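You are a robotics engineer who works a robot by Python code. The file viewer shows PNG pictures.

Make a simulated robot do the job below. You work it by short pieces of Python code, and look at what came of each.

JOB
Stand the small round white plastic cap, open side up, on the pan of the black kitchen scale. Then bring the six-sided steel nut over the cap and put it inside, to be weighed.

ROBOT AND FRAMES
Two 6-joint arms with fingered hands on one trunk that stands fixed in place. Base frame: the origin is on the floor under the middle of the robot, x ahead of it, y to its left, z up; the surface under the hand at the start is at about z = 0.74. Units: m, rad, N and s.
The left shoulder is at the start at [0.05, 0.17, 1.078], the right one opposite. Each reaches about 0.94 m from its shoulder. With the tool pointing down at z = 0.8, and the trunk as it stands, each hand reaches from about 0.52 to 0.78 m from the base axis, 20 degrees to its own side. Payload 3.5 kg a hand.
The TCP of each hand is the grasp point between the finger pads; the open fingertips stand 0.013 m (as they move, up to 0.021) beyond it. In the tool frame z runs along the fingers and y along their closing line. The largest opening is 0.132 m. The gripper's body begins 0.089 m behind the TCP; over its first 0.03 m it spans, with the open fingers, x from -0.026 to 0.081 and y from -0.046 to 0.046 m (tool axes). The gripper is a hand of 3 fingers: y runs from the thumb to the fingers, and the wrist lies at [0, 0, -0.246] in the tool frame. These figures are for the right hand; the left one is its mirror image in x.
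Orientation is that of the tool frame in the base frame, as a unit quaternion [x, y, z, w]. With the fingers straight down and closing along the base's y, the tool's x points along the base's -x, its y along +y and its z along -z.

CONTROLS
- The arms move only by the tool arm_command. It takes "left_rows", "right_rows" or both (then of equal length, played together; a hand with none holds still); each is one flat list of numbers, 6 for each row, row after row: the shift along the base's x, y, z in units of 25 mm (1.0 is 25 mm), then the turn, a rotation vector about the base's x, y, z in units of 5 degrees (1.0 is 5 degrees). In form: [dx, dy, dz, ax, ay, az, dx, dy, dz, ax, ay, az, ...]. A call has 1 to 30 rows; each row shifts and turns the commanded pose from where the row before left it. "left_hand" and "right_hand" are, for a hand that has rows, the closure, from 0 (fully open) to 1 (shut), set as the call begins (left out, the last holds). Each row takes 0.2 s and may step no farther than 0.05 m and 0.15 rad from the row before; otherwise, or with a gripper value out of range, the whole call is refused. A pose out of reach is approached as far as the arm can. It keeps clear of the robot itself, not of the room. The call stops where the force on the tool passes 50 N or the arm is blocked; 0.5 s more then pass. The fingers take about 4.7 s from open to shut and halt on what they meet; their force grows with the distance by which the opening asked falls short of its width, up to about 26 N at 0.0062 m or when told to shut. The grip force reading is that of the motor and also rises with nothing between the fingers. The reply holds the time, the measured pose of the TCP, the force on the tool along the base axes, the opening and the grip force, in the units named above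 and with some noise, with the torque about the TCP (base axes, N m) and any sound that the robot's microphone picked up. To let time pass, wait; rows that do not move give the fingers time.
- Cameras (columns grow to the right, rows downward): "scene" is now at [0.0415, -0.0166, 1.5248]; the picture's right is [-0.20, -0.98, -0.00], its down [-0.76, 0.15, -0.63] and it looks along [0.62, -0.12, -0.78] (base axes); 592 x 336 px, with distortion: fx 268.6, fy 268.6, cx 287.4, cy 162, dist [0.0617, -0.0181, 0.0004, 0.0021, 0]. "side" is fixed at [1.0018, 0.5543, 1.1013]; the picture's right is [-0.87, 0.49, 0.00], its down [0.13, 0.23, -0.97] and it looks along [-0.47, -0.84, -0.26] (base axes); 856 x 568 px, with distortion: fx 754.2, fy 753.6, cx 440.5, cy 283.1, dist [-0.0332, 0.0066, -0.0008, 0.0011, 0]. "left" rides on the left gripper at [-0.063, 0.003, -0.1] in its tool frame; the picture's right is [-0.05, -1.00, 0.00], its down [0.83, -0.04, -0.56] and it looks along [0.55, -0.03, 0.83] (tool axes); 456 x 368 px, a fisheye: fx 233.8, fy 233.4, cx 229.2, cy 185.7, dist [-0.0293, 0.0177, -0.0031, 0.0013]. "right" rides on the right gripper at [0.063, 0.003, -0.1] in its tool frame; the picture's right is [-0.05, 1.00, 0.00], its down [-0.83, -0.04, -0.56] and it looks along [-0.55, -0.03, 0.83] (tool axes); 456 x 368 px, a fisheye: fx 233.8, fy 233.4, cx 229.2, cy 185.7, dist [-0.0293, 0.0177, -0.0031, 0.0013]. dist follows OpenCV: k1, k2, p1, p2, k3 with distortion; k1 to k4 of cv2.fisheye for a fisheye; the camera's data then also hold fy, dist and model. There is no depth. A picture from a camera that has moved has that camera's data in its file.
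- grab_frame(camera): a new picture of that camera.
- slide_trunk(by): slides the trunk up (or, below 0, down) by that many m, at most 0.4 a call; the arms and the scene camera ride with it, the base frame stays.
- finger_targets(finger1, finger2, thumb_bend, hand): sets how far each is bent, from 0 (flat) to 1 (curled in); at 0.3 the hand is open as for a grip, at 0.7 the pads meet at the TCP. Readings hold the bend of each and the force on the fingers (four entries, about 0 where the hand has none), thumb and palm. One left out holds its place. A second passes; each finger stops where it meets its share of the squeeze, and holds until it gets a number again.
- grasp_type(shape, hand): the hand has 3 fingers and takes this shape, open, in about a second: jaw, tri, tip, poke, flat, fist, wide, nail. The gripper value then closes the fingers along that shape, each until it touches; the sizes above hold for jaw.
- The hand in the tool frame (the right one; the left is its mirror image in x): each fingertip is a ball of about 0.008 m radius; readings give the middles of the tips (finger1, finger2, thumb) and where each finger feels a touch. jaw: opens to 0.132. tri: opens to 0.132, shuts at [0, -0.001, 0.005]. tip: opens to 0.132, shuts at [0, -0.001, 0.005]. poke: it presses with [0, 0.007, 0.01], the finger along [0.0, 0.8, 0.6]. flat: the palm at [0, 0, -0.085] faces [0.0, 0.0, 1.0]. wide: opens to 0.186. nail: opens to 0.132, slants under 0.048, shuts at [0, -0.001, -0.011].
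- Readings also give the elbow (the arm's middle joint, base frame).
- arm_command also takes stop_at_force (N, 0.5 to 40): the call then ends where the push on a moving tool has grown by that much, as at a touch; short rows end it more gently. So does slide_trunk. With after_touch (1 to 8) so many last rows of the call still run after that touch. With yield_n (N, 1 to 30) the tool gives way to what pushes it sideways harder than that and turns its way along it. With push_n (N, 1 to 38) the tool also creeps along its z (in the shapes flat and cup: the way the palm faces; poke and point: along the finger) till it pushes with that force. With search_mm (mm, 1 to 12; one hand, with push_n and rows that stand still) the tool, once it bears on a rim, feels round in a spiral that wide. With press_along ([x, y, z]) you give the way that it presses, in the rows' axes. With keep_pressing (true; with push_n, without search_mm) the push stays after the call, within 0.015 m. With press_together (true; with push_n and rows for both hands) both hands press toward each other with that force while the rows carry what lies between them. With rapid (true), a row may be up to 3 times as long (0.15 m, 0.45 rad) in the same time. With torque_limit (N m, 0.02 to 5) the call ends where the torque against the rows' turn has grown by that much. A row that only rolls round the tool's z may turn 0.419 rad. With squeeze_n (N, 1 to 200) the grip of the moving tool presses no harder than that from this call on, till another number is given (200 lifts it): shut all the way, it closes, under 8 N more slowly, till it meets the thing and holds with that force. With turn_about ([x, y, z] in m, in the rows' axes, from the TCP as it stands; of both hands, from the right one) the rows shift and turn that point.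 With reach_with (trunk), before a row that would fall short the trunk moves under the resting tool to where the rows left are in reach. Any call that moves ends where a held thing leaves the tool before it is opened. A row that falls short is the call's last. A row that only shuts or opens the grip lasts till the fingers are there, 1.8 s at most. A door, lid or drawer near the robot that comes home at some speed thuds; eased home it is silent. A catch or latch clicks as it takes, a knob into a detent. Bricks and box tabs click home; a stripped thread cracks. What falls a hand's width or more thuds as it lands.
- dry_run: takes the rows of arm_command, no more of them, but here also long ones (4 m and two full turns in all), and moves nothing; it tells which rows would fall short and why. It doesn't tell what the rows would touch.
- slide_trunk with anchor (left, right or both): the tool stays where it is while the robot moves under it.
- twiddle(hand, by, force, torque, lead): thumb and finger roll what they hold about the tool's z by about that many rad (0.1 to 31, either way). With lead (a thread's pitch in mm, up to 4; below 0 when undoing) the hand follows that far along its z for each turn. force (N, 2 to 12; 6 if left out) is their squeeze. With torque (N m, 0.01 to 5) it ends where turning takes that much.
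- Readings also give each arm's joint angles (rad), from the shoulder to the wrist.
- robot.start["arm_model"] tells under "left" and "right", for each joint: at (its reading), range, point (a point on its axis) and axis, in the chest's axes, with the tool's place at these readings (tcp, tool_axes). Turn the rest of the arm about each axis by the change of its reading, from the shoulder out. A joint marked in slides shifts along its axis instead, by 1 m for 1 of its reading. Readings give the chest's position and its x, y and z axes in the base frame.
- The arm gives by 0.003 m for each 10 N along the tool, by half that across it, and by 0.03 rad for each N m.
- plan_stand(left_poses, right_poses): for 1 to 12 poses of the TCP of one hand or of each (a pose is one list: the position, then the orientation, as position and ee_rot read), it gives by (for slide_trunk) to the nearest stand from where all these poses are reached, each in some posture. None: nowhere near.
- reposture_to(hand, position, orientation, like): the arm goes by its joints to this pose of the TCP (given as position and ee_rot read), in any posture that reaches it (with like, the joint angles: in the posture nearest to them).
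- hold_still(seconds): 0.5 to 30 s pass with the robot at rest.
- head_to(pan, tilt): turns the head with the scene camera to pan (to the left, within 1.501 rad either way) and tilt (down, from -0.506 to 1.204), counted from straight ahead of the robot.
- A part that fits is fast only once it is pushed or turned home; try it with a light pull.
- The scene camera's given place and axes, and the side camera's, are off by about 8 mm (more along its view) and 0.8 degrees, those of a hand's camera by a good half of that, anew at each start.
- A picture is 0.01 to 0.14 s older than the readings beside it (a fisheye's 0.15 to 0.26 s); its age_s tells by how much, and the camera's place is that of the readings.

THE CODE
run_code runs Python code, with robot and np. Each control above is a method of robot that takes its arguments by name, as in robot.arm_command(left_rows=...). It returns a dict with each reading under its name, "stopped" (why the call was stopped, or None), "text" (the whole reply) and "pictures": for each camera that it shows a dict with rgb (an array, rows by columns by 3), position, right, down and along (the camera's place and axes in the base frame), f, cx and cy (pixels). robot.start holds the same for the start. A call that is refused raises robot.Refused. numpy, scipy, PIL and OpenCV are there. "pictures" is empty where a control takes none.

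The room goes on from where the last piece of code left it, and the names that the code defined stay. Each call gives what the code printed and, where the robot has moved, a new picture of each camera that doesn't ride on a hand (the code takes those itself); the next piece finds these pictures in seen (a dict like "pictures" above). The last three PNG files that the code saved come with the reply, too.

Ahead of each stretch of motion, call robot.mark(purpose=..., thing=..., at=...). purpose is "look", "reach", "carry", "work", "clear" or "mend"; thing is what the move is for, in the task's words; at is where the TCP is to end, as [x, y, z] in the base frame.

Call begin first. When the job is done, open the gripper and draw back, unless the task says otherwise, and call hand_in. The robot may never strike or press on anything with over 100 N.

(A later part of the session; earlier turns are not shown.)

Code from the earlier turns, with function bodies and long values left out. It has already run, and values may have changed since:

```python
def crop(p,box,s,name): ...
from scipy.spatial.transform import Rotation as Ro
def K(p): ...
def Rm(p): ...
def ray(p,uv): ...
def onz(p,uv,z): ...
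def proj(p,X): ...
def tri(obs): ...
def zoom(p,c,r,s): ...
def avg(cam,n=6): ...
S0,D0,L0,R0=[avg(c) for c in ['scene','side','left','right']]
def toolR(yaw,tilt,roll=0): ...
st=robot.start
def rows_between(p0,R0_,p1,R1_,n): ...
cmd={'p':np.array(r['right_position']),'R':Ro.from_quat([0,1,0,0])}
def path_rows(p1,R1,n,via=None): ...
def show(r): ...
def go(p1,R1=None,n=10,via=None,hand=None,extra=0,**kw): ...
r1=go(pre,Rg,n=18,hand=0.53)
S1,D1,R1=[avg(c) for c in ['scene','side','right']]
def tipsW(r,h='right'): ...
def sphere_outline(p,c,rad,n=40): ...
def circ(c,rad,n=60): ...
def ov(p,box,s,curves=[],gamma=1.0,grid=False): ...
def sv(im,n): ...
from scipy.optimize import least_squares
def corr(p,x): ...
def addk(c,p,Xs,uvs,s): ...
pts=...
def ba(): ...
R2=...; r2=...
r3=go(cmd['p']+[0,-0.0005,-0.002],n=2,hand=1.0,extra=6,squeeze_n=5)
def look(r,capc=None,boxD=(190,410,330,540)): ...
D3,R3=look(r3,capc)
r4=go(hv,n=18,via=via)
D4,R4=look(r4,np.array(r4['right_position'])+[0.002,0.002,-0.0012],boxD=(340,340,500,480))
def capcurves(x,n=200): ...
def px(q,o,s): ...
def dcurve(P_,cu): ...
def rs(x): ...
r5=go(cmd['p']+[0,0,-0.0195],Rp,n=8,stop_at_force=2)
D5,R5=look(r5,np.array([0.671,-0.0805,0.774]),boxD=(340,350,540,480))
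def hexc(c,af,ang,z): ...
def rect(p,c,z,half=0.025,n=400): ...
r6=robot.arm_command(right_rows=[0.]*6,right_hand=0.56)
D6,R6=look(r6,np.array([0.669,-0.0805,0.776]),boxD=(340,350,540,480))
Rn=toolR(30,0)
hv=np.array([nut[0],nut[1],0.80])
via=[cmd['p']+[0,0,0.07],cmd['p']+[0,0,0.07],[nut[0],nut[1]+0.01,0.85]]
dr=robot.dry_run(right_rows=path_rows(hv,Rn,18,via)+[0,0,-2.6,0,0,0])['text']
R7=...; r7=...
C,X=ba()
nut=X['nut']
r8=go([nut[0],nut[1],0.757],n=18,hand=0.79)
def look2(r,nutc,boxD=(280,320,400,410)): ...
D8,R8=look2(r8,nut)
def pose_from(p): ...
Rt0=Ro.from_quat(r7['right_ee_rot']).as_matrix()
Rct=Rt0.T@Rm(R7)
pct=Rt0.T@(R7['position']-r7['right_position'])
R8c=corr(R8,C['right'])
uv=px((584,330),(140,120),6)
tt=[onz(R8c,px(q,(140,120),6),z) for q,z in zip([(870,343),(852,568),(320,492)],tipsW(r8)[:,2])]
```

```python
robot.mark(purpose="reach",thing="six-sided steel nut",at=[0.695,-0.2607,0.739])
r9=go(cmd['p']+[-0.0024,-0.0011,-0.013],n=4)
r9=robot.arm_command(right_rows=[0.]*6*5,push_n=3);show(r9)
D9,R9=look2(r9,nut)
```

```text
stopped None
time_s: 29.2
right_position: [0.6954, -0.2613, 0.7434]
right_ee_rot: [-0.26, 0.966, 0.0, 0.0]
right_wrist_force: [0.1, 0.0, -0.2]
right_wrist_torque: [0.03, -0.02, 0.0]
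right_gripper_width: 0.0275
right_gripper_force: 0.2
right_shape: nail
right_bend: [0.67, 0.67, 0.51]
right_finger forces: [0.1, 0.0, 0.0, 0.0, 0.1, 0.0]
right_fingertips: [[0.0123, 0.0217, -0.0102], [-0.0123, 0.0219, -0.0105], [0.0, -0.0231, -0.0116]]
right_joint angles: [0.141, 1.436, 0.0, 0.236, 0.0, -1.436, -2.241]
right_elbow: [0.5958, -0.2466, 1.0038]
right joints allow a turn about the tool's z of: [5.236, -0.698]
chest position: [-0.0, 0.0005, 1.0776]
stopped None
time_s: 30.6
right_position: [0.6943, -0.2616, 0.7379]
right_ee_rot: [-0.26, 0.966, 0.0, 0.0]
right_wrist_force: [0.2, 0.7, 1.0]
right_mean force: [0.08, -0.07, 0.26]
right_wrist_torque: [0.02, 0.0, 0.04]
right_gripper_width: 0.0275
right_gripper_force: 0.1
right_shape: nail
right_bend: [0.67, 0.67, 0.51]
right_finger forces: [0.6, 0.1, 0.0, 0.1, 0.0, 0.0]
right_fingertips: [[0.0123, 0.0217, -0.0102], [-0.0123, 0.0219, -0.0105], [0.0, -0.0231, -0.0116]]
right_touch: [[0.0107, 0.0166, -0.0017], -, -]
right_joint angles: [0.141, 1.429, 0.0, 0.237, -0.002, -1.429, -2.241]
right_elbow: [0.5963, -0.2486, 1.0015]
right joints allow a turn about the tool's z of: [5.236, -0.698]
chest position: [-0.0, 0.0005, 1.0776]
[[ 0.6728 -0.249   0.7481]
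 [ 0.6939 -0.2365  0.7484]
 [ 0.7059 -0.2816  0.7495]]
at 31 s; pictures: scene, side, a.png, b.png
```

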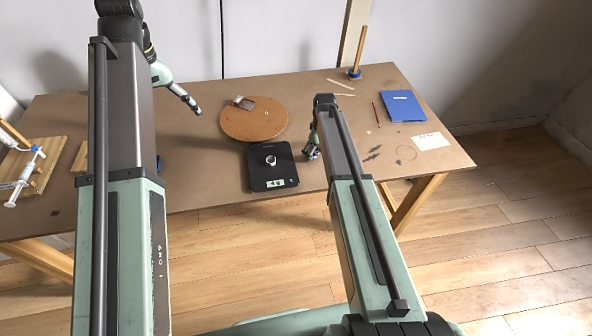

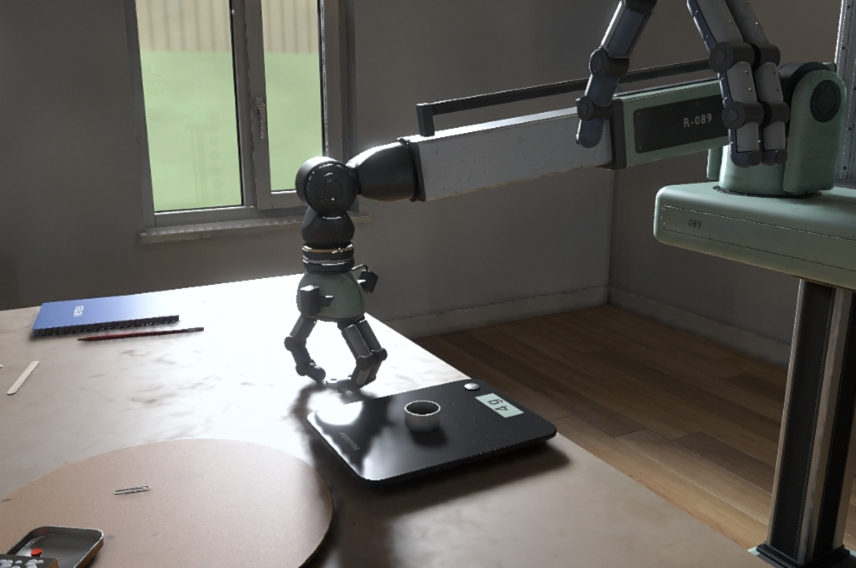

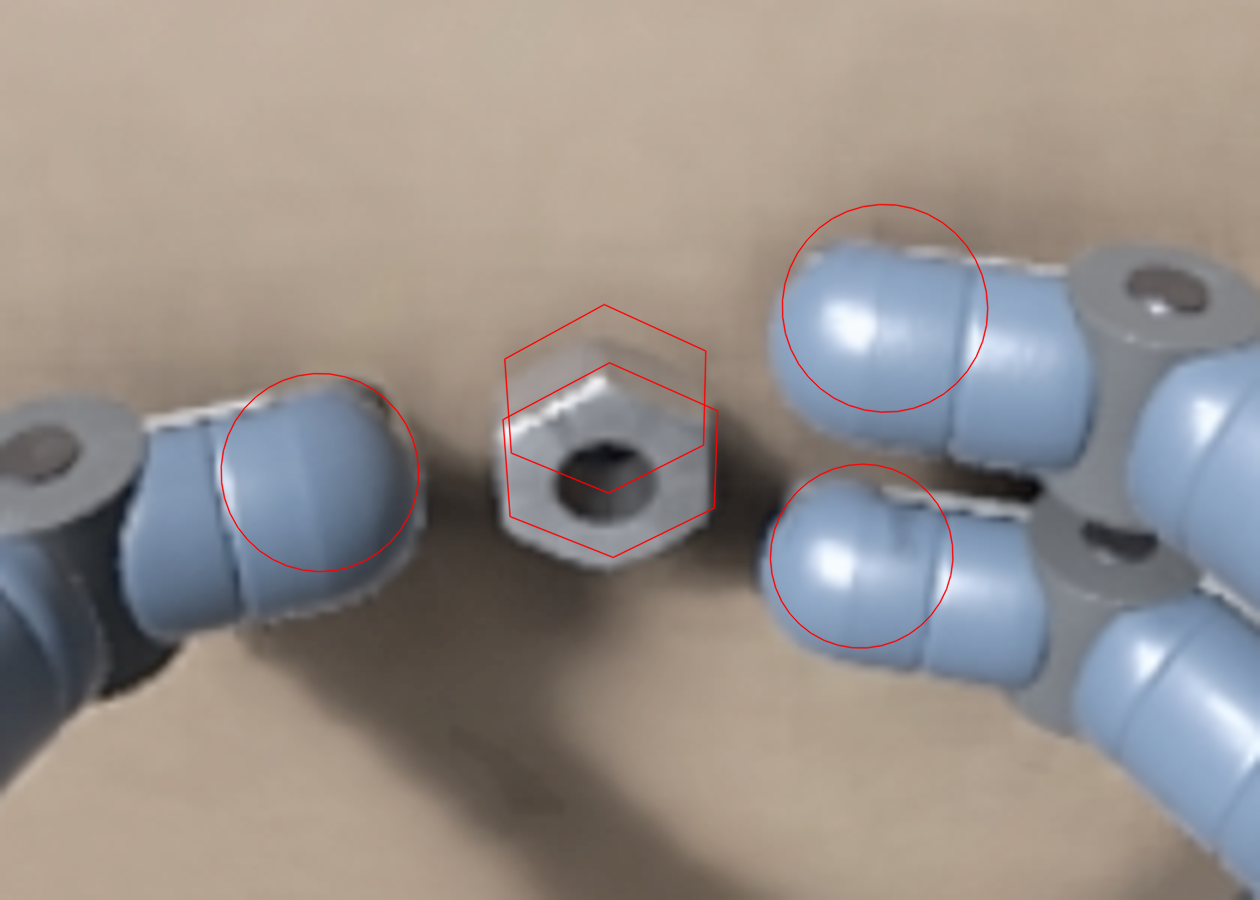

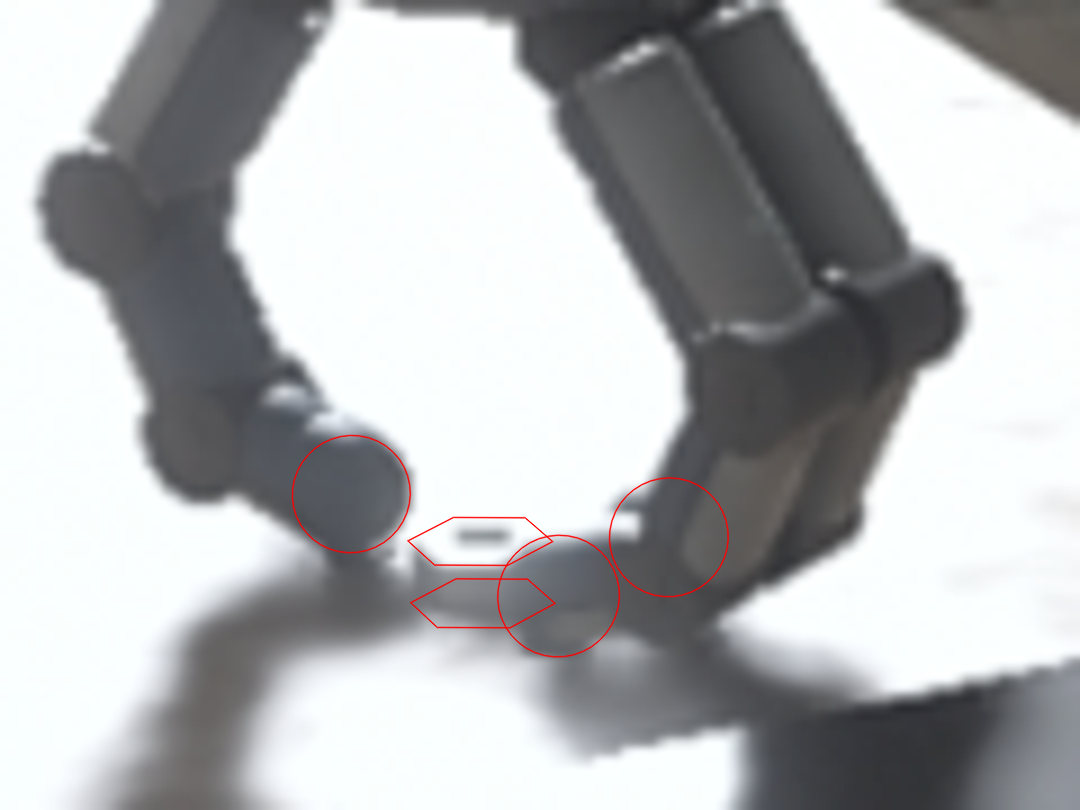

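```python
r10=robot.arm_command(right_rows=[0.]*6*2,push_n=3);show(r10)
r10=robot.arm_command(right_rows=[0.]*6*6,right_hand=1.0,squeeze_n=5,push_n=3);show(r10)
D10,R10=look2(r10,nut)
```

```text
stopped None
time_s: 31.2
right_position: [0.6943, -0.2615, 0.7375]
right_ee_rot: [-0.26, 0.966, 0.0, 0.0]
right_wrist_force: [-1.5, 0.2, 2.1]
right_mean force: [0.14, -0.06, 1.13]
right_wrist_torque: [0.03, 0.03, 0.0]
right_gripper_width: 0.0276
right_gripper_force: 0.0
right_shape: nail
right_bend: [0.67, 0.67, 0.51]
right_finger forces: [1.7, 0.1, 0.0, 0.1, 0.1, 0.0]
right_fingertips: [[0.012, 0.0223, -0.0113], [-0.0123, 0.0219, -0.0105], [0.0, -0.0231, -0.0116]]
right_touch: [[0.0108, 0.0171, -0.0034], -, -]
right_joint angles: [0.141, 1.428, 0.0, 0.237, 0.0, -1.429, -2.241]
right_elbow: [0.594, -0.2475, 1.0005]
right joints allow a turn about the tool's z of: [5.236, -0.698]
chest position: [-0.0002, 0.0006, 1.0776]
stopped None
time_s: 33.8
right_position: [0.6942, -0.2609, 0.7377]
right_ee_rot: [-0.26, 0.966, 0.0, 0.001]
right_wrist_force: [-0.8, 0.5, 2.7]
right_mean force: [-0.39, 0.29, 2.79]
right_wrist_torque: [0.04, 0.0, 0.0]
right_gripper_width: 0.007
right_gripper_force: 5.0
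right_shape: nail
right_bend: [0.74, 0.73, 0.56]
right_finger forces: [3.2, 5.6, 0.1, 0.0, 4.8, 0.1]
right_fingertips: [[0.0112, 0.0076, -0.0104], [-0.0126, 0.0109, -0.011], [0.0001, -0.0155, -0.012]]
right_touch: [[0.0056, 0.0039, -0.0068], [-0.0081, 0.008, -0.0056], [-0.0006, -0.0076, -0.0107]]
right_joint angles: [0.141, 1.428, 0.0, 0.237, 0.0, -1.428, -2.241]
right_elbow: [0.5964, -0.249, 0.9979]
right joints allow a turn about the tool's z of: [5.236, -0.698]
chest position: [-0.0002, 0.0006, 1.0776]
[[ 0.6807 -0.26    0.7481]
 [ 0.6996 -0.2452  0.7487]
 [ 0.7019 -0.2744  0.7497]]
at 34 s; pictures: scene, side, a.png, b.png
```

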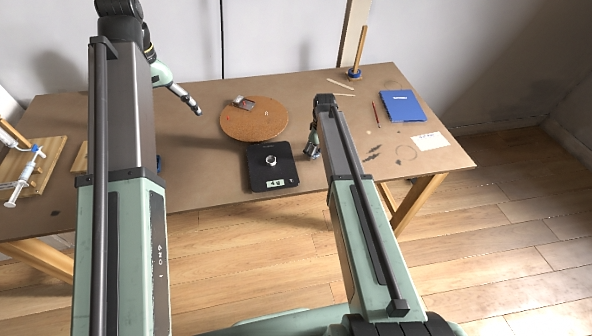

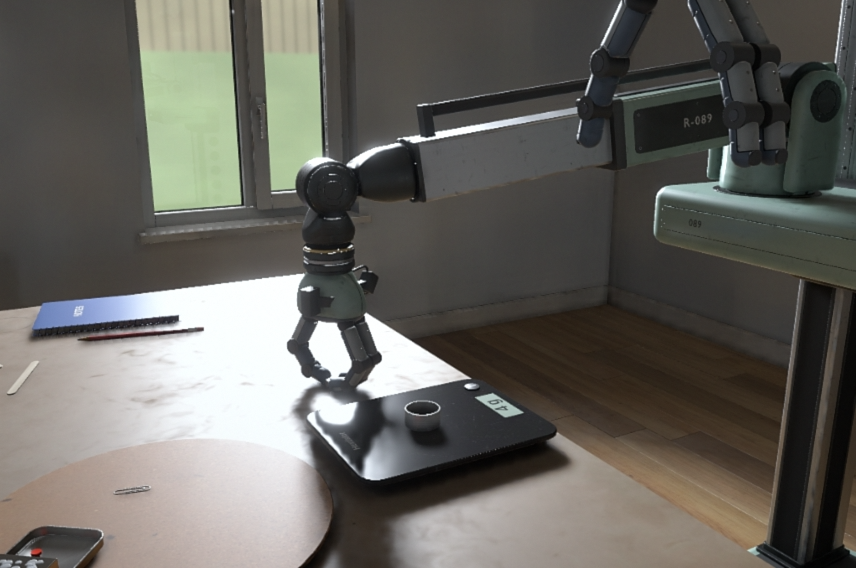

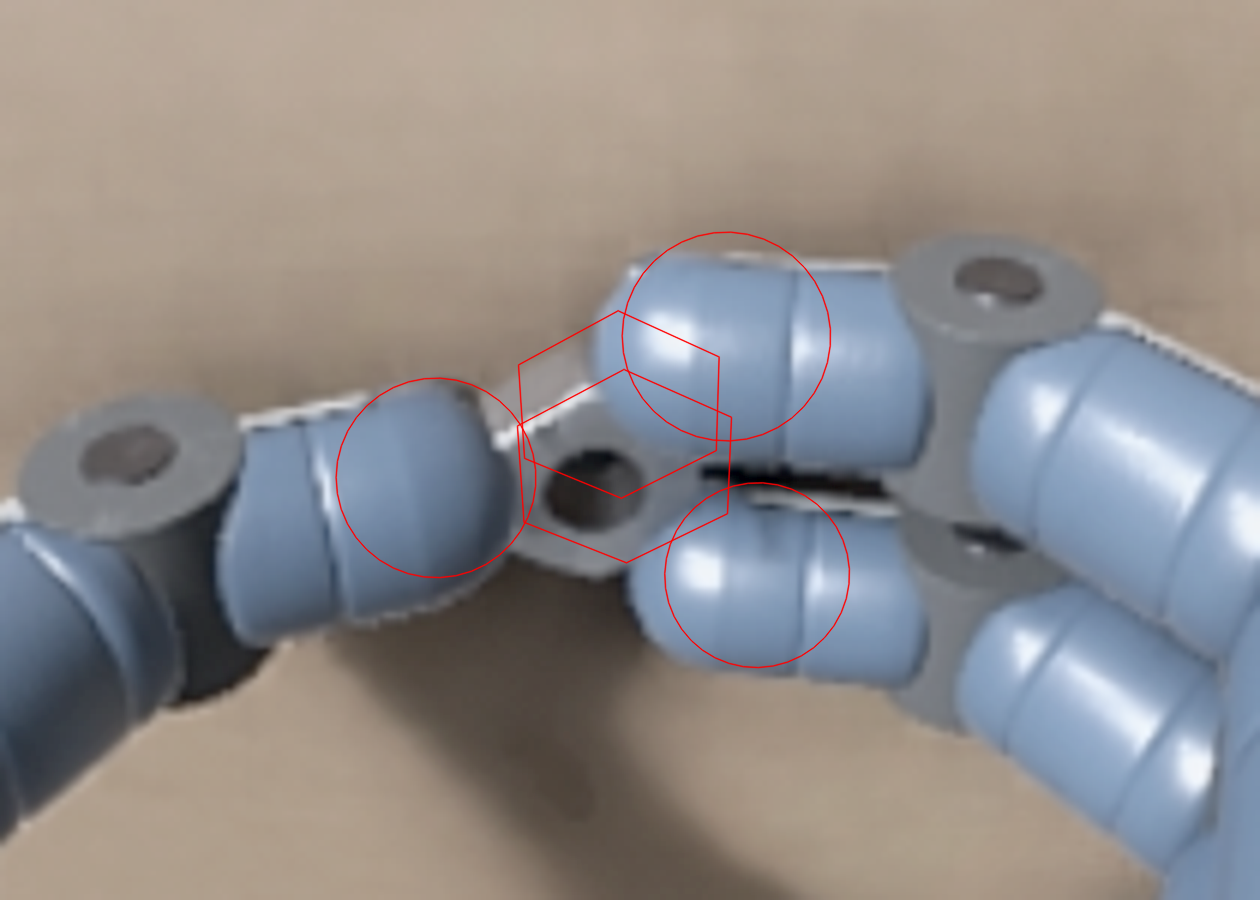

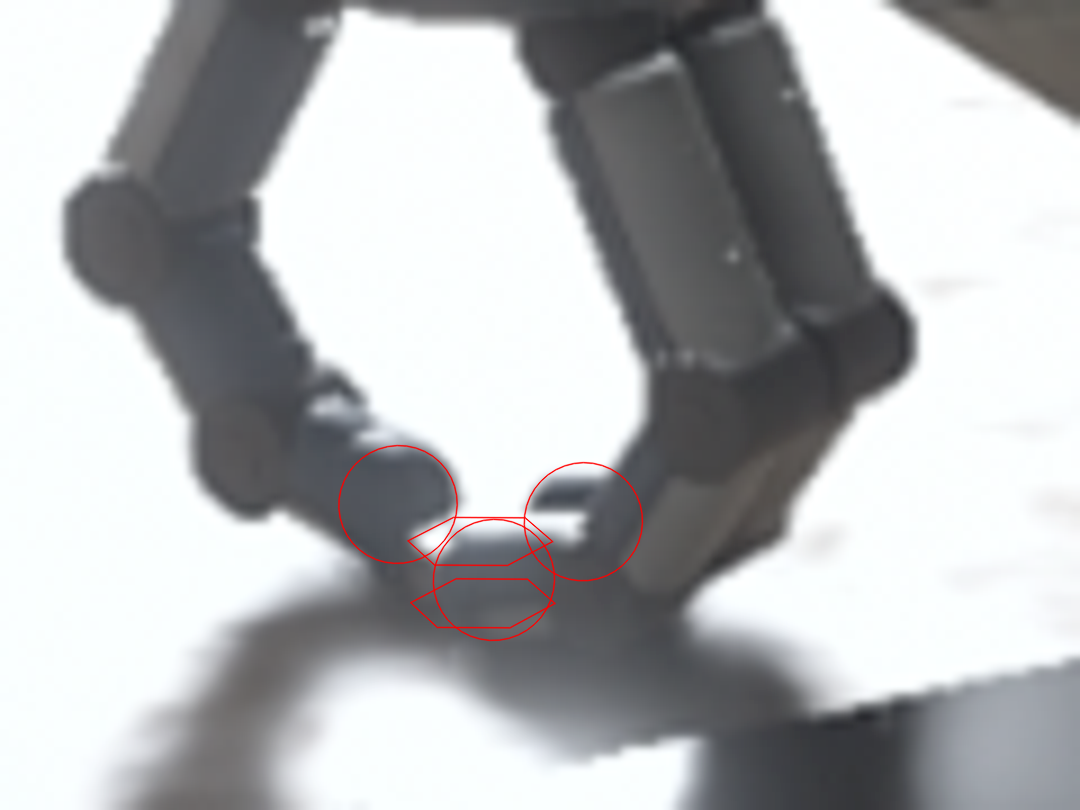

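```python
robot.mark(purpose="carry",thing="six-sided steel nut",at=[0.6675,-0.081,0.775])
r11=robot.arm_command(right_rows=[0,0,0.32,0,0,0]*3);show(r11)
D11,R11=look2(r11,nut+[0,0,0.024],boxD=(280,310,400,400))
```

```text
stopped None
time_s: 34.9
right_position: [0.6939, -0.2616, 0.7621]
right_ee_rot: [-0.26, 0.966, 0.0, 0.0]
right_wrist_force: [0.0, -0.8, -0.7]
right_wrist_torque: [0.02, 0.01, 0.02]
right_gripper_width: 0.0064
right_gripper_force: 3.6
right_shape: nail
right_bend: [0.74, 0.73, 0.56]
right_finger forces: [2.4, 3.4, 0.0, 0.0, 3.4, 0.1]
right_fingertips: [[0.0121, 0.0094, -0.0104], [-0.0126, 0.0109, -0.011], [0.0001, -0.0155, -0.012]]
right_touch: [[0.0062, 0.0047, -0.0081], [-0.0058, 0.0063, -0.0075], [0.0009, -0.0078, -0.0101]]
right_joint angles: [0.14, 1.464, 0.0, 0.234, -0.002, -1.464, -2.239]
right_elbow: [0.5919, -0.2453, 1.0182]
right joints allow a turn about the tool's z of: [5.236, -0.698]
chest position: [-0.0, 0.0005, 1.0776]
[[ 0.6787 -0.2595  0.7725]
 [ 0.6993 -0.2458  0.7731]
 [ 0.7016 -0.2751  0.7741]]
at 35 s; pictures: scene, side, a.png, b.png
```

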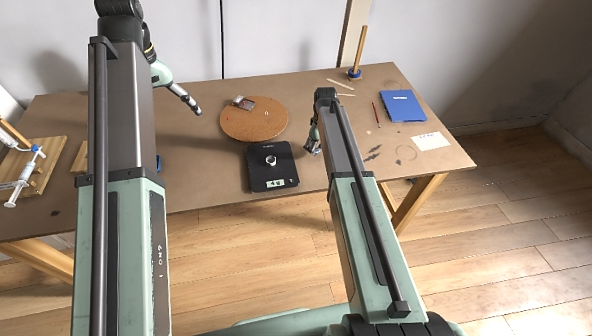

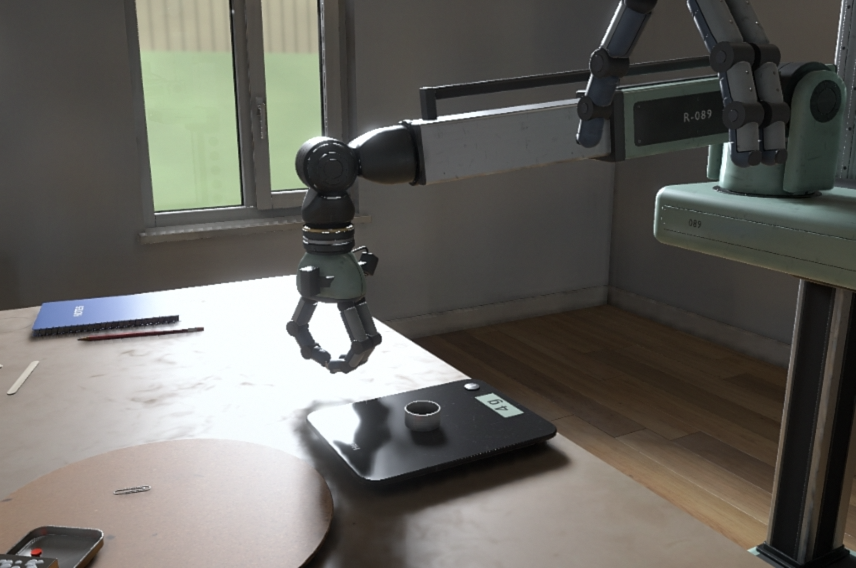

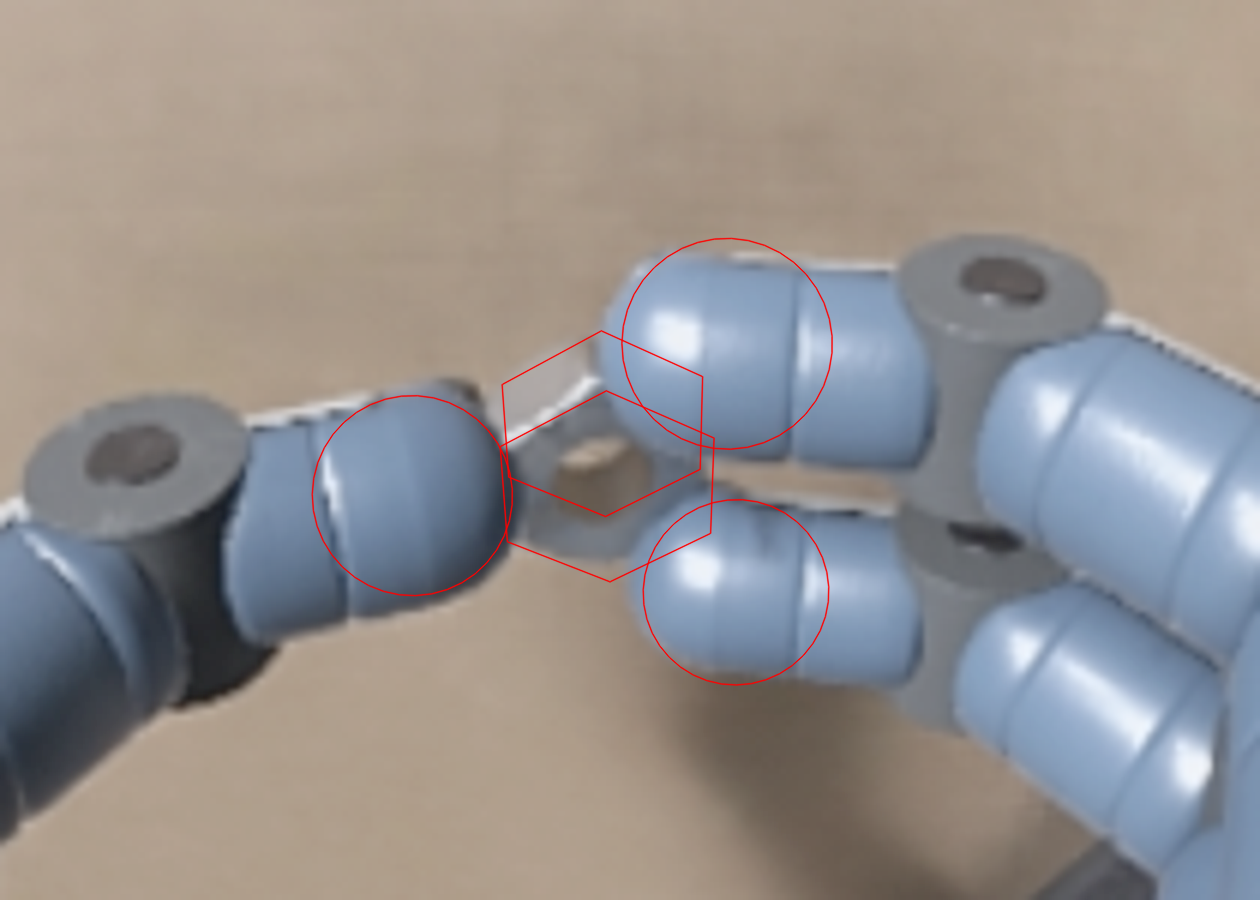

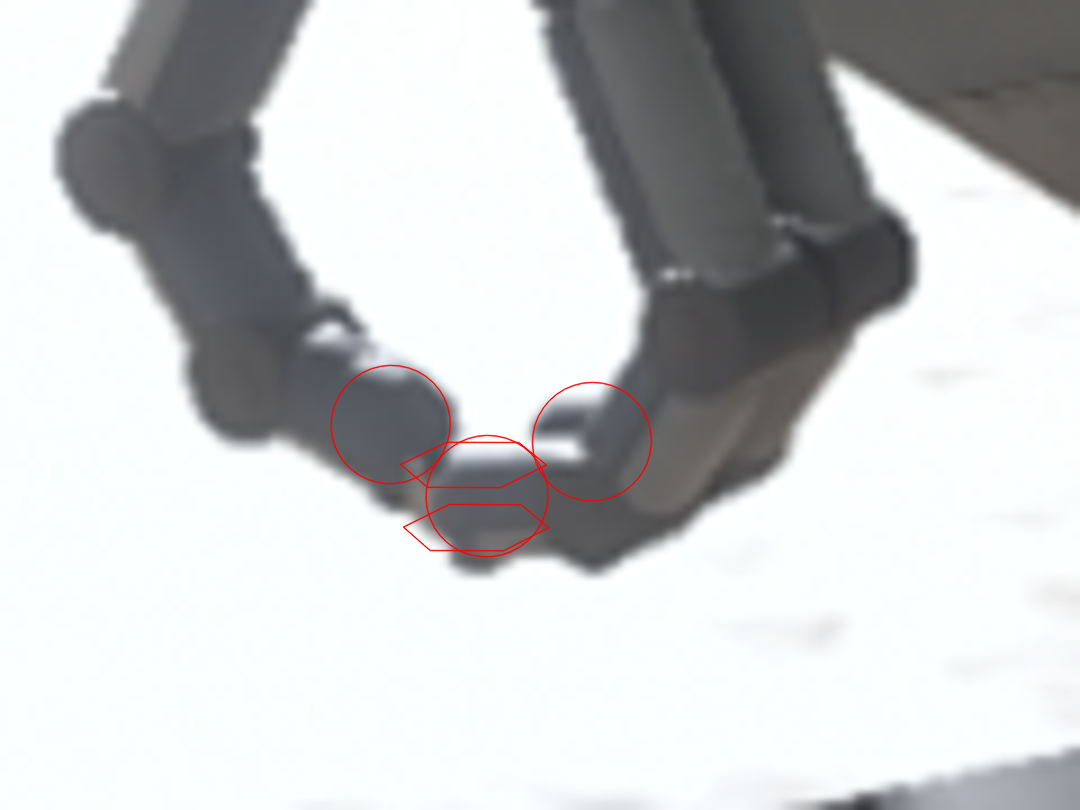

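```python
cmd['p']=np.array(r11['right_position'])
hv=np.array([0.668,-0.0808,0.786])
via=[cmd['p']+[0,0,0.06],[0.669,-0.09,0.825]]
r12=go(hv,n=16,via=via)
cap2=np.array([0.6686,-0.0805,0.7755])
def look3(r,boxD=(360,340,540,450)):
    D_,R_=[avg(c,4) for c in ['side','right']]
    Rc,Dc=corr(R_,C['right']),corr(D_,C['side'])
    cu=lambda p:[proj(p,circ(cap2,0.0185))]
    sv(ov(Rc,(140,110,350,260),6,cu(Rc),0.8),'a.png')
    sv(ov(Dc,boxD,7,cu(Dc),0.7),'b.png')
    print(tipsW(r)); return D_,R_
D12,R12=look3(r12)
```

```text
stopped None
time_s: 38.6
right_position: [0.6692, -0.0799, 0.7849]
right_ee_rot: [-0.26, 0.966, 0.0, 0.0]
right_wrist_force: [-0.5, 0.3, 0.3]
right_wrist_torque: [0.02, 0.0, 0.03]
right_gripper_width: 0.0065
right_gripper_force: 3.8
right_shape: nail
right_bend: [0.74, 0.73, 0.56]
right_finger forces: [2.4, 3.2, 0.0, 0.0, 3.4, 0.0]
right_fingertips: [[0.0121, 0.0094, -0.0104], [-0.0126, 0.0109, -0.011], [0.0001, -0.0155, -0.012]]
right_touch: [[0.0066, 0.0051, -0.0081], [-0.0065, 0.0063, -0.0073], [0.0009, -0.008, -0.01]]
right_joint angles: [-0.145, 1.499, 0.0, 0.206, 0.0, -1.499, -1.955]
right_elbow: [0.571, -0.0937, 1.0415]
right joints allow a turn about the tool's z of: [4.887, -1.047]
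chest position: [-0.0, 0.0007, 1.0776]
[[ 0.654  -0.0778  0.7953]
 [ 0.6746 -0.0641  0.7959]
 [ 0.6769 -0.0934  0.7969]]
at 39 s; pictures: scene, side, a.png, b.png
```

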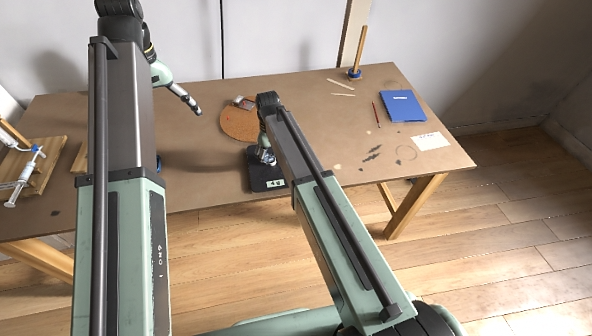

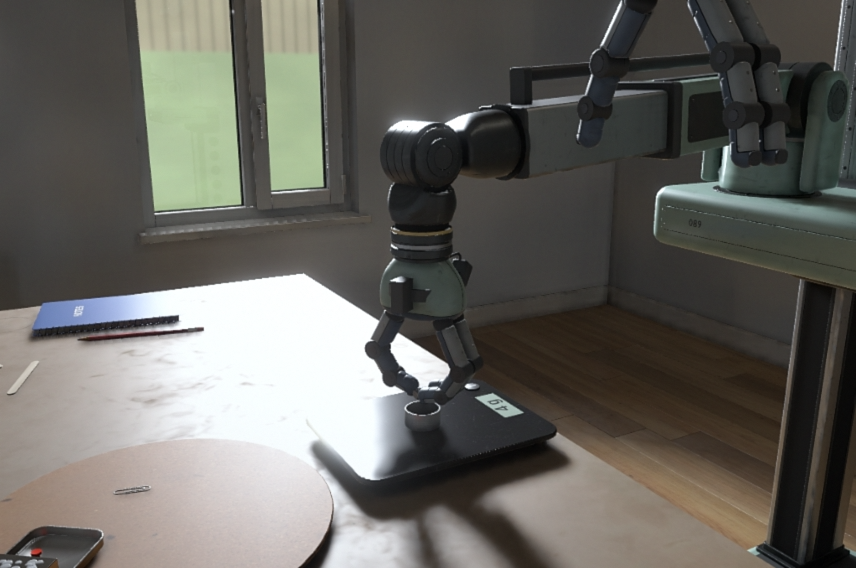

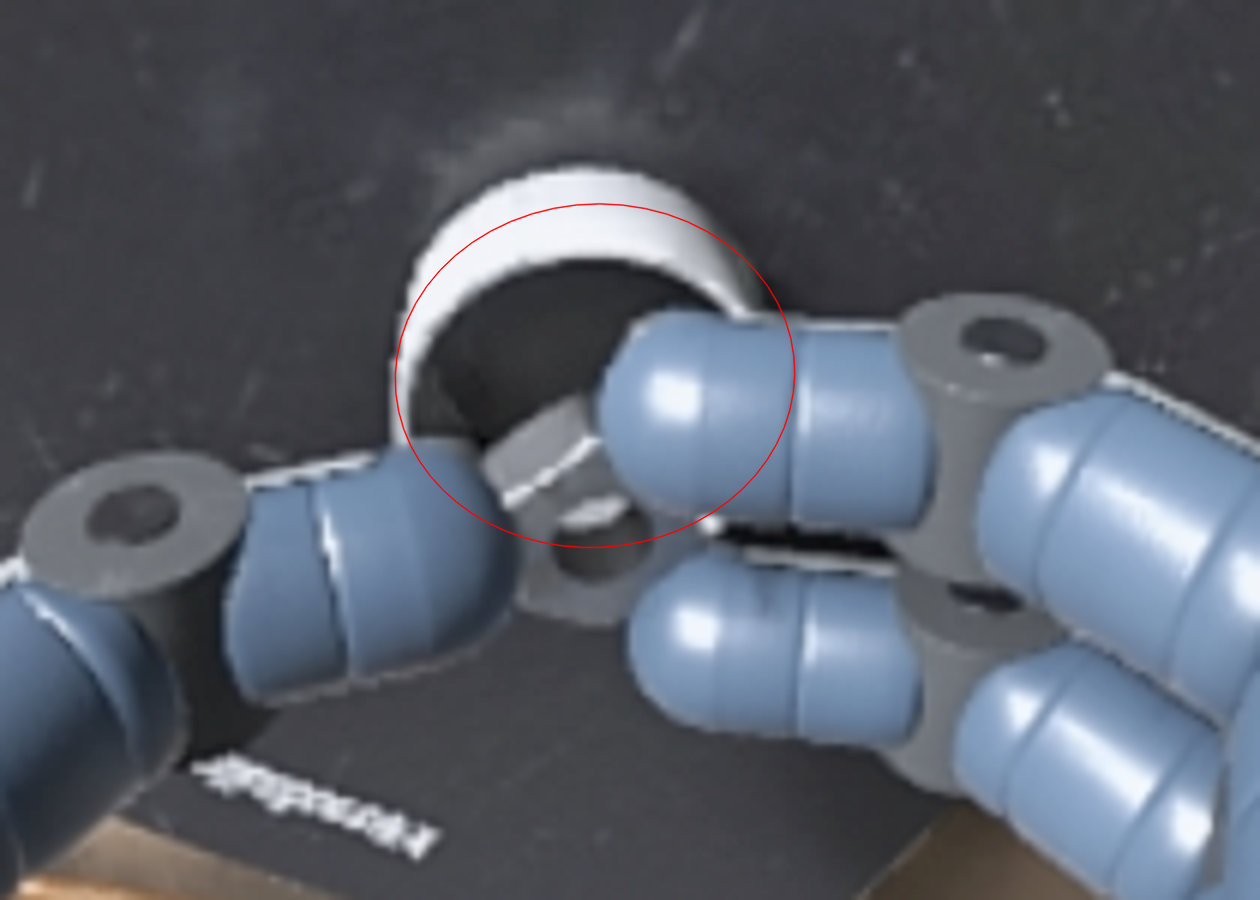

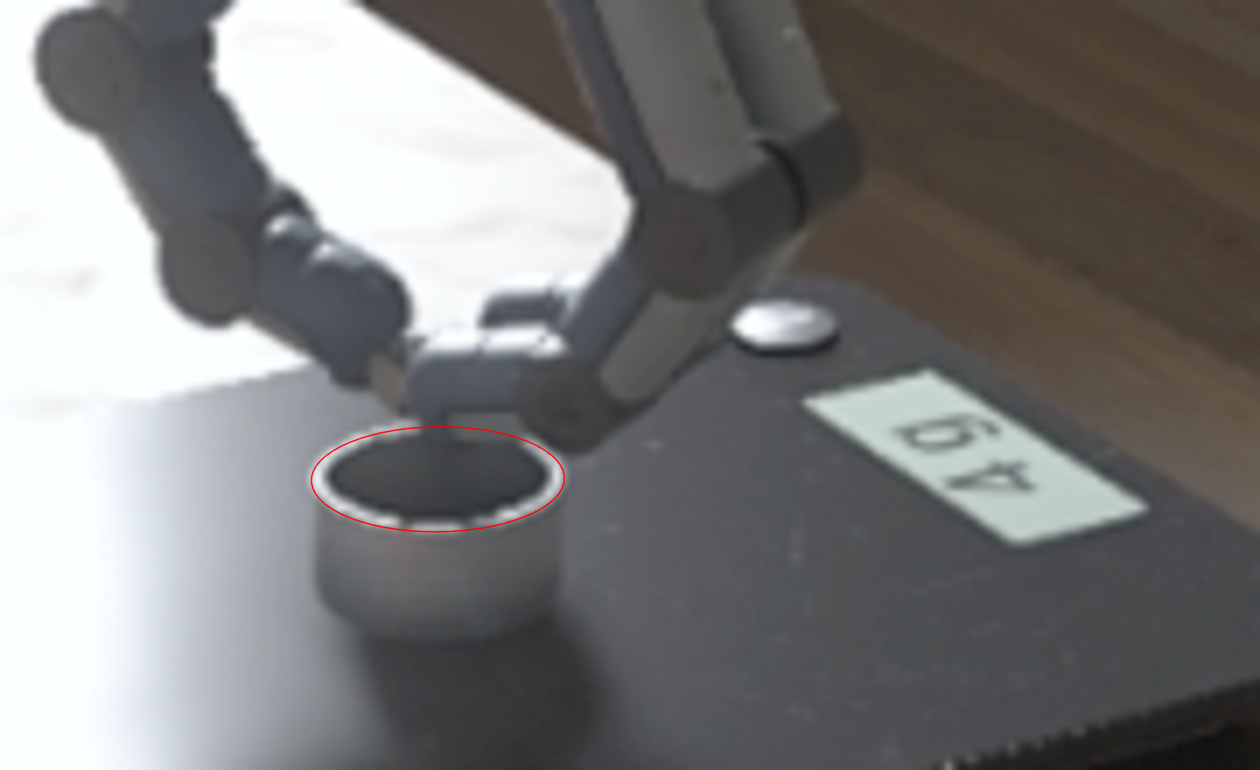

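```python
R12c=corr(R12,C['right'])
inner=px([(408,420),(415,370),(440,322),(490,281),(540,263),(590,257),(640,263),(690,285),(725,312)],(140,110),6)
bot=px([(412,280),(440,228),(490,187),(540,169),(585,165),(640,173),(690,203)],(140,110),6)
outer=px([(390,410),(393,440)],(140,110),6)
def rs(x): return np.r_[dcurve(inner,proj(R12c,circ([x[0],x[1],0.7755],x[2],200))),dcurve(bot,proj(R12c,circ([x[0],x[1],0.7585],0.0185,200))),dcurve(outer,proj(R12c,circ([x[0],x[1],0.7755],0.0185,200)))]
s=least_squares(rs,[0.671,-0.079,0.0168],x_scale=0.001);print(s.x,np.abs(s.fun).max())
nn=onz(R12c,px((603,540),(140,110),6),r12['right_position'][2]+0.010);print(nn, s.x[:2]-nn[:2])
print(Ro.from_quat(r12['right_ee_rot']).inv().apply(R12['position']-r12['right_position']))
```

```text
[ 0.6719 -0.0797  0.0167] 0.7390627123967768
[ 0.6712 -0.0792  0.7949] [ 0.0007 -0.0004]
[ 0.0624  0.0035 -0.0995]
at 39 s; pictures: none, as the robot has not moved
```

```python
r13=go(cmd['p']+[0.0004,-0.0003,-0.0103],n=5,stop_at_force=2)
D13,R13=look3(r13)
```

```text
stopped None
time_s: 39.9
right_position: [0.6679, -0.0803, 0.7749]
right_ee_rot: [-0.26, 0.966, 0.0, 0.0]
right_wrist_force: [0.0, 0.0, 1.0]
right_wrist_torque: [0.02, -0.01, 0.0]
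right_gripper_width: 0.0065
right_gripper_force: 3.9
right_shape: nail
right_bend: [0.74, 0.73, 0.56]
right_finger forces: [2.5, 3.3, 0.1, 0.0, 3.4, 0.1]
right_fingertips: [[0.0121, 0.0094, -0.0104], [-0.0126, 0.0109, -0.011], [0.0001, -0.0155, -0.012]]
right_touch: [[0.0064, 0.005, -0.0082], [-0.0063, 0.0061, -0.0081], [0.0006, -0.0082, -0.0104]]
right_joint angles: [-0.143, 1.482, 0.0, 0.208, 0.0, -1.482, -1.957]
right_elbow: [0.5702, -0.0946, 1.0306]
right joints allow a turn about the tool's z of: [4.887, -1.047]
chest position: [-0.0, 0.0007, 1.0776]
[[ 0.6527 -0.0782  0.7853]
 [ 0.6733 -0.0645  0.7859]
 [ 0.6756 -0.0938  0.7869]]
at 40 s; pictures: scene, side, a.png, b.png
```

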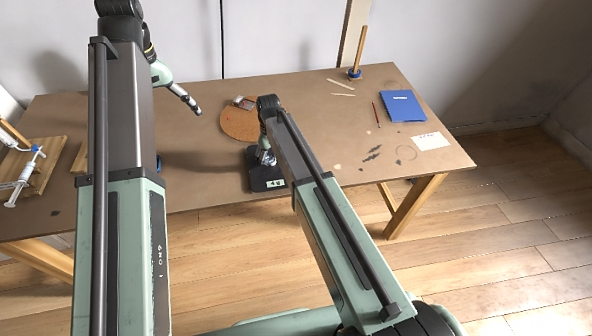

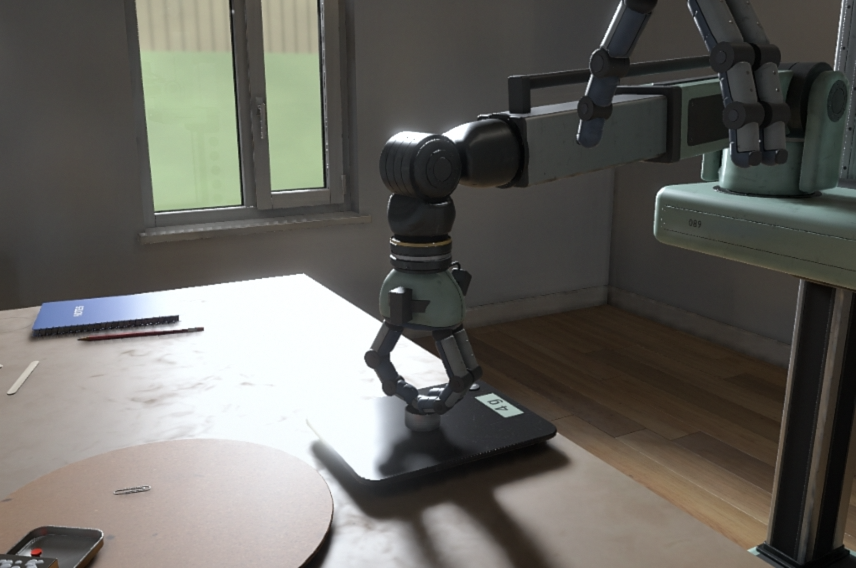

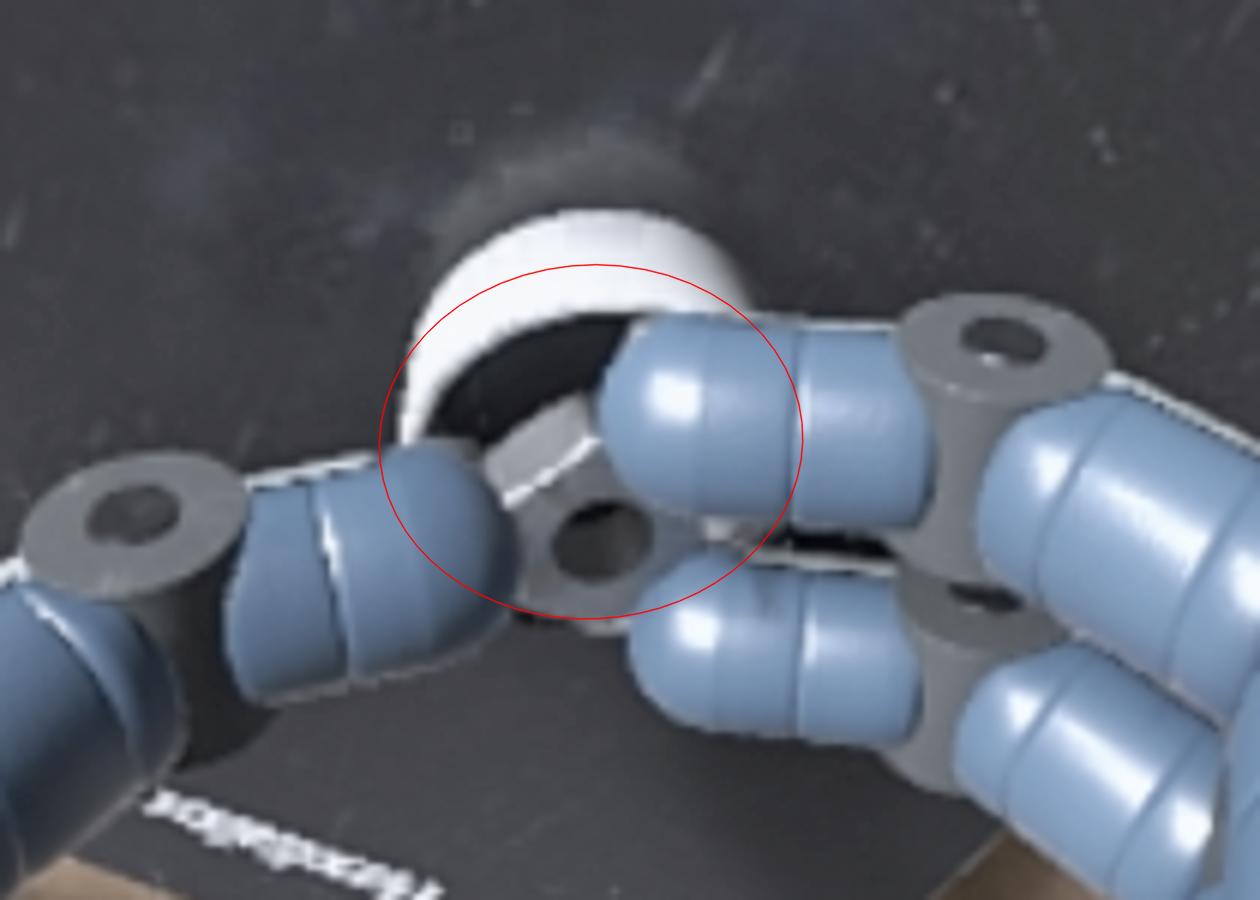

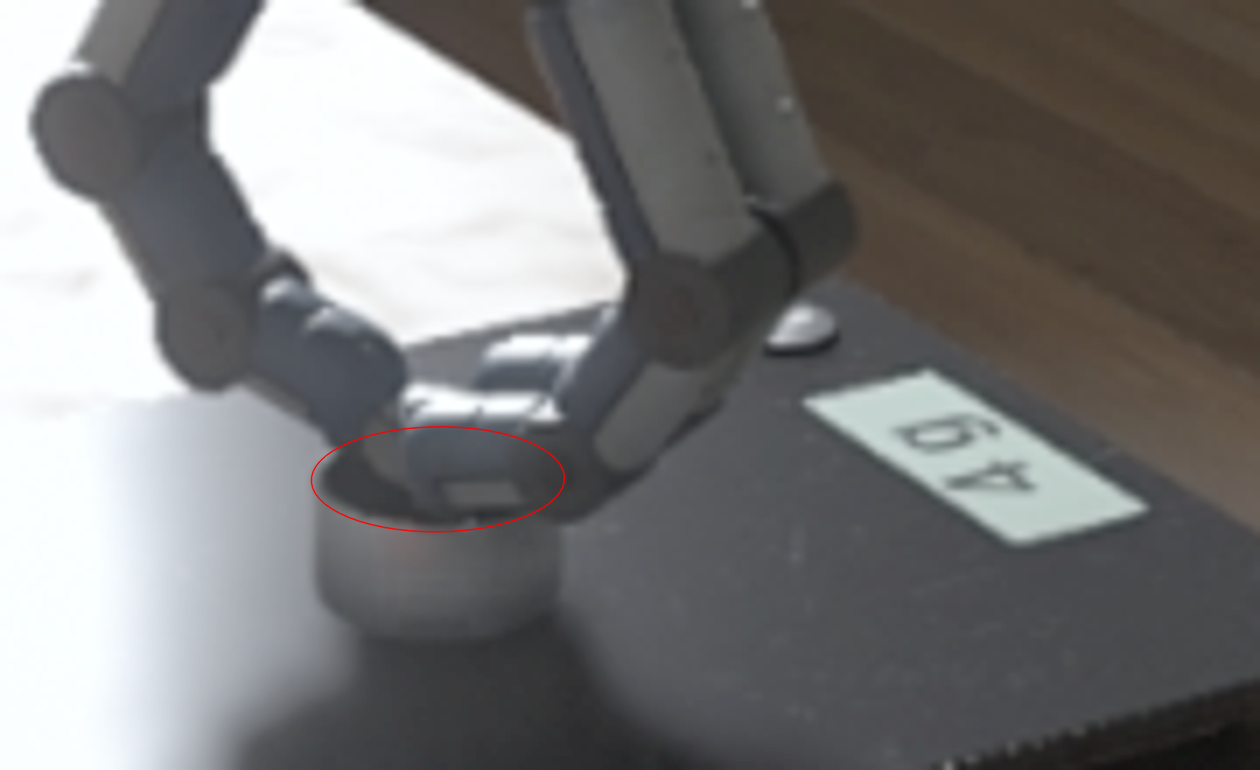

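```python
robot.mark(purpose="clear",thing="six-sided steel nut",at=[float(v) for v in r13['right_position']])
r14=robot.arm_command(right_rows=[0.]*12,right_hand=0.81);show(r14)
D14,R14=look3(r14)
```

```text
stopped None
time_s: 41.2
right_position: [0.6679, -0.0802, 0.7748]
right_ee_rot: [-0.26, 0.966, 0.0, 0.0]
right_wrist_force: [0.4, -0.8, 1.1]
right_mean force: [-0.16, 0.0, 0.07]
right_wrist_torque: [0.02, 0.02, -0.02]
right_gripper_width: 0.0247
right_gripper_force: 0.1
right_shape: nail
right_bend: [0.68, 0.68, 0.51]
right_finger forces: [0.0, 0.0, 0.0, 0.1, 0.1, 0.0]
right_fingertips: [[0.0124, 0.0205, -0.0106], [-0.0124, 0.0209, -0.0118], [0.0002, -0.0217, -0.0127]]
right_joint angles: [-0.145, 1.482, 0.0, 0.208, 0.0, -1.482, -1.957]
right_elbow: [0.5702, -0.0946, 1.0306]
right joints allow a turn about the tool's z of: [4.887, -1.047]
chest position: [-0.0, 0.0007, 1.0776]
[[ 0.6469 -0.0687  0.7854]
 [ 0.6681 -0.0559  0.7866]
 [ 0.6786 -0.0991  0.7875]]
at 41 s; pictures: scene, side, a.png, b.png
```

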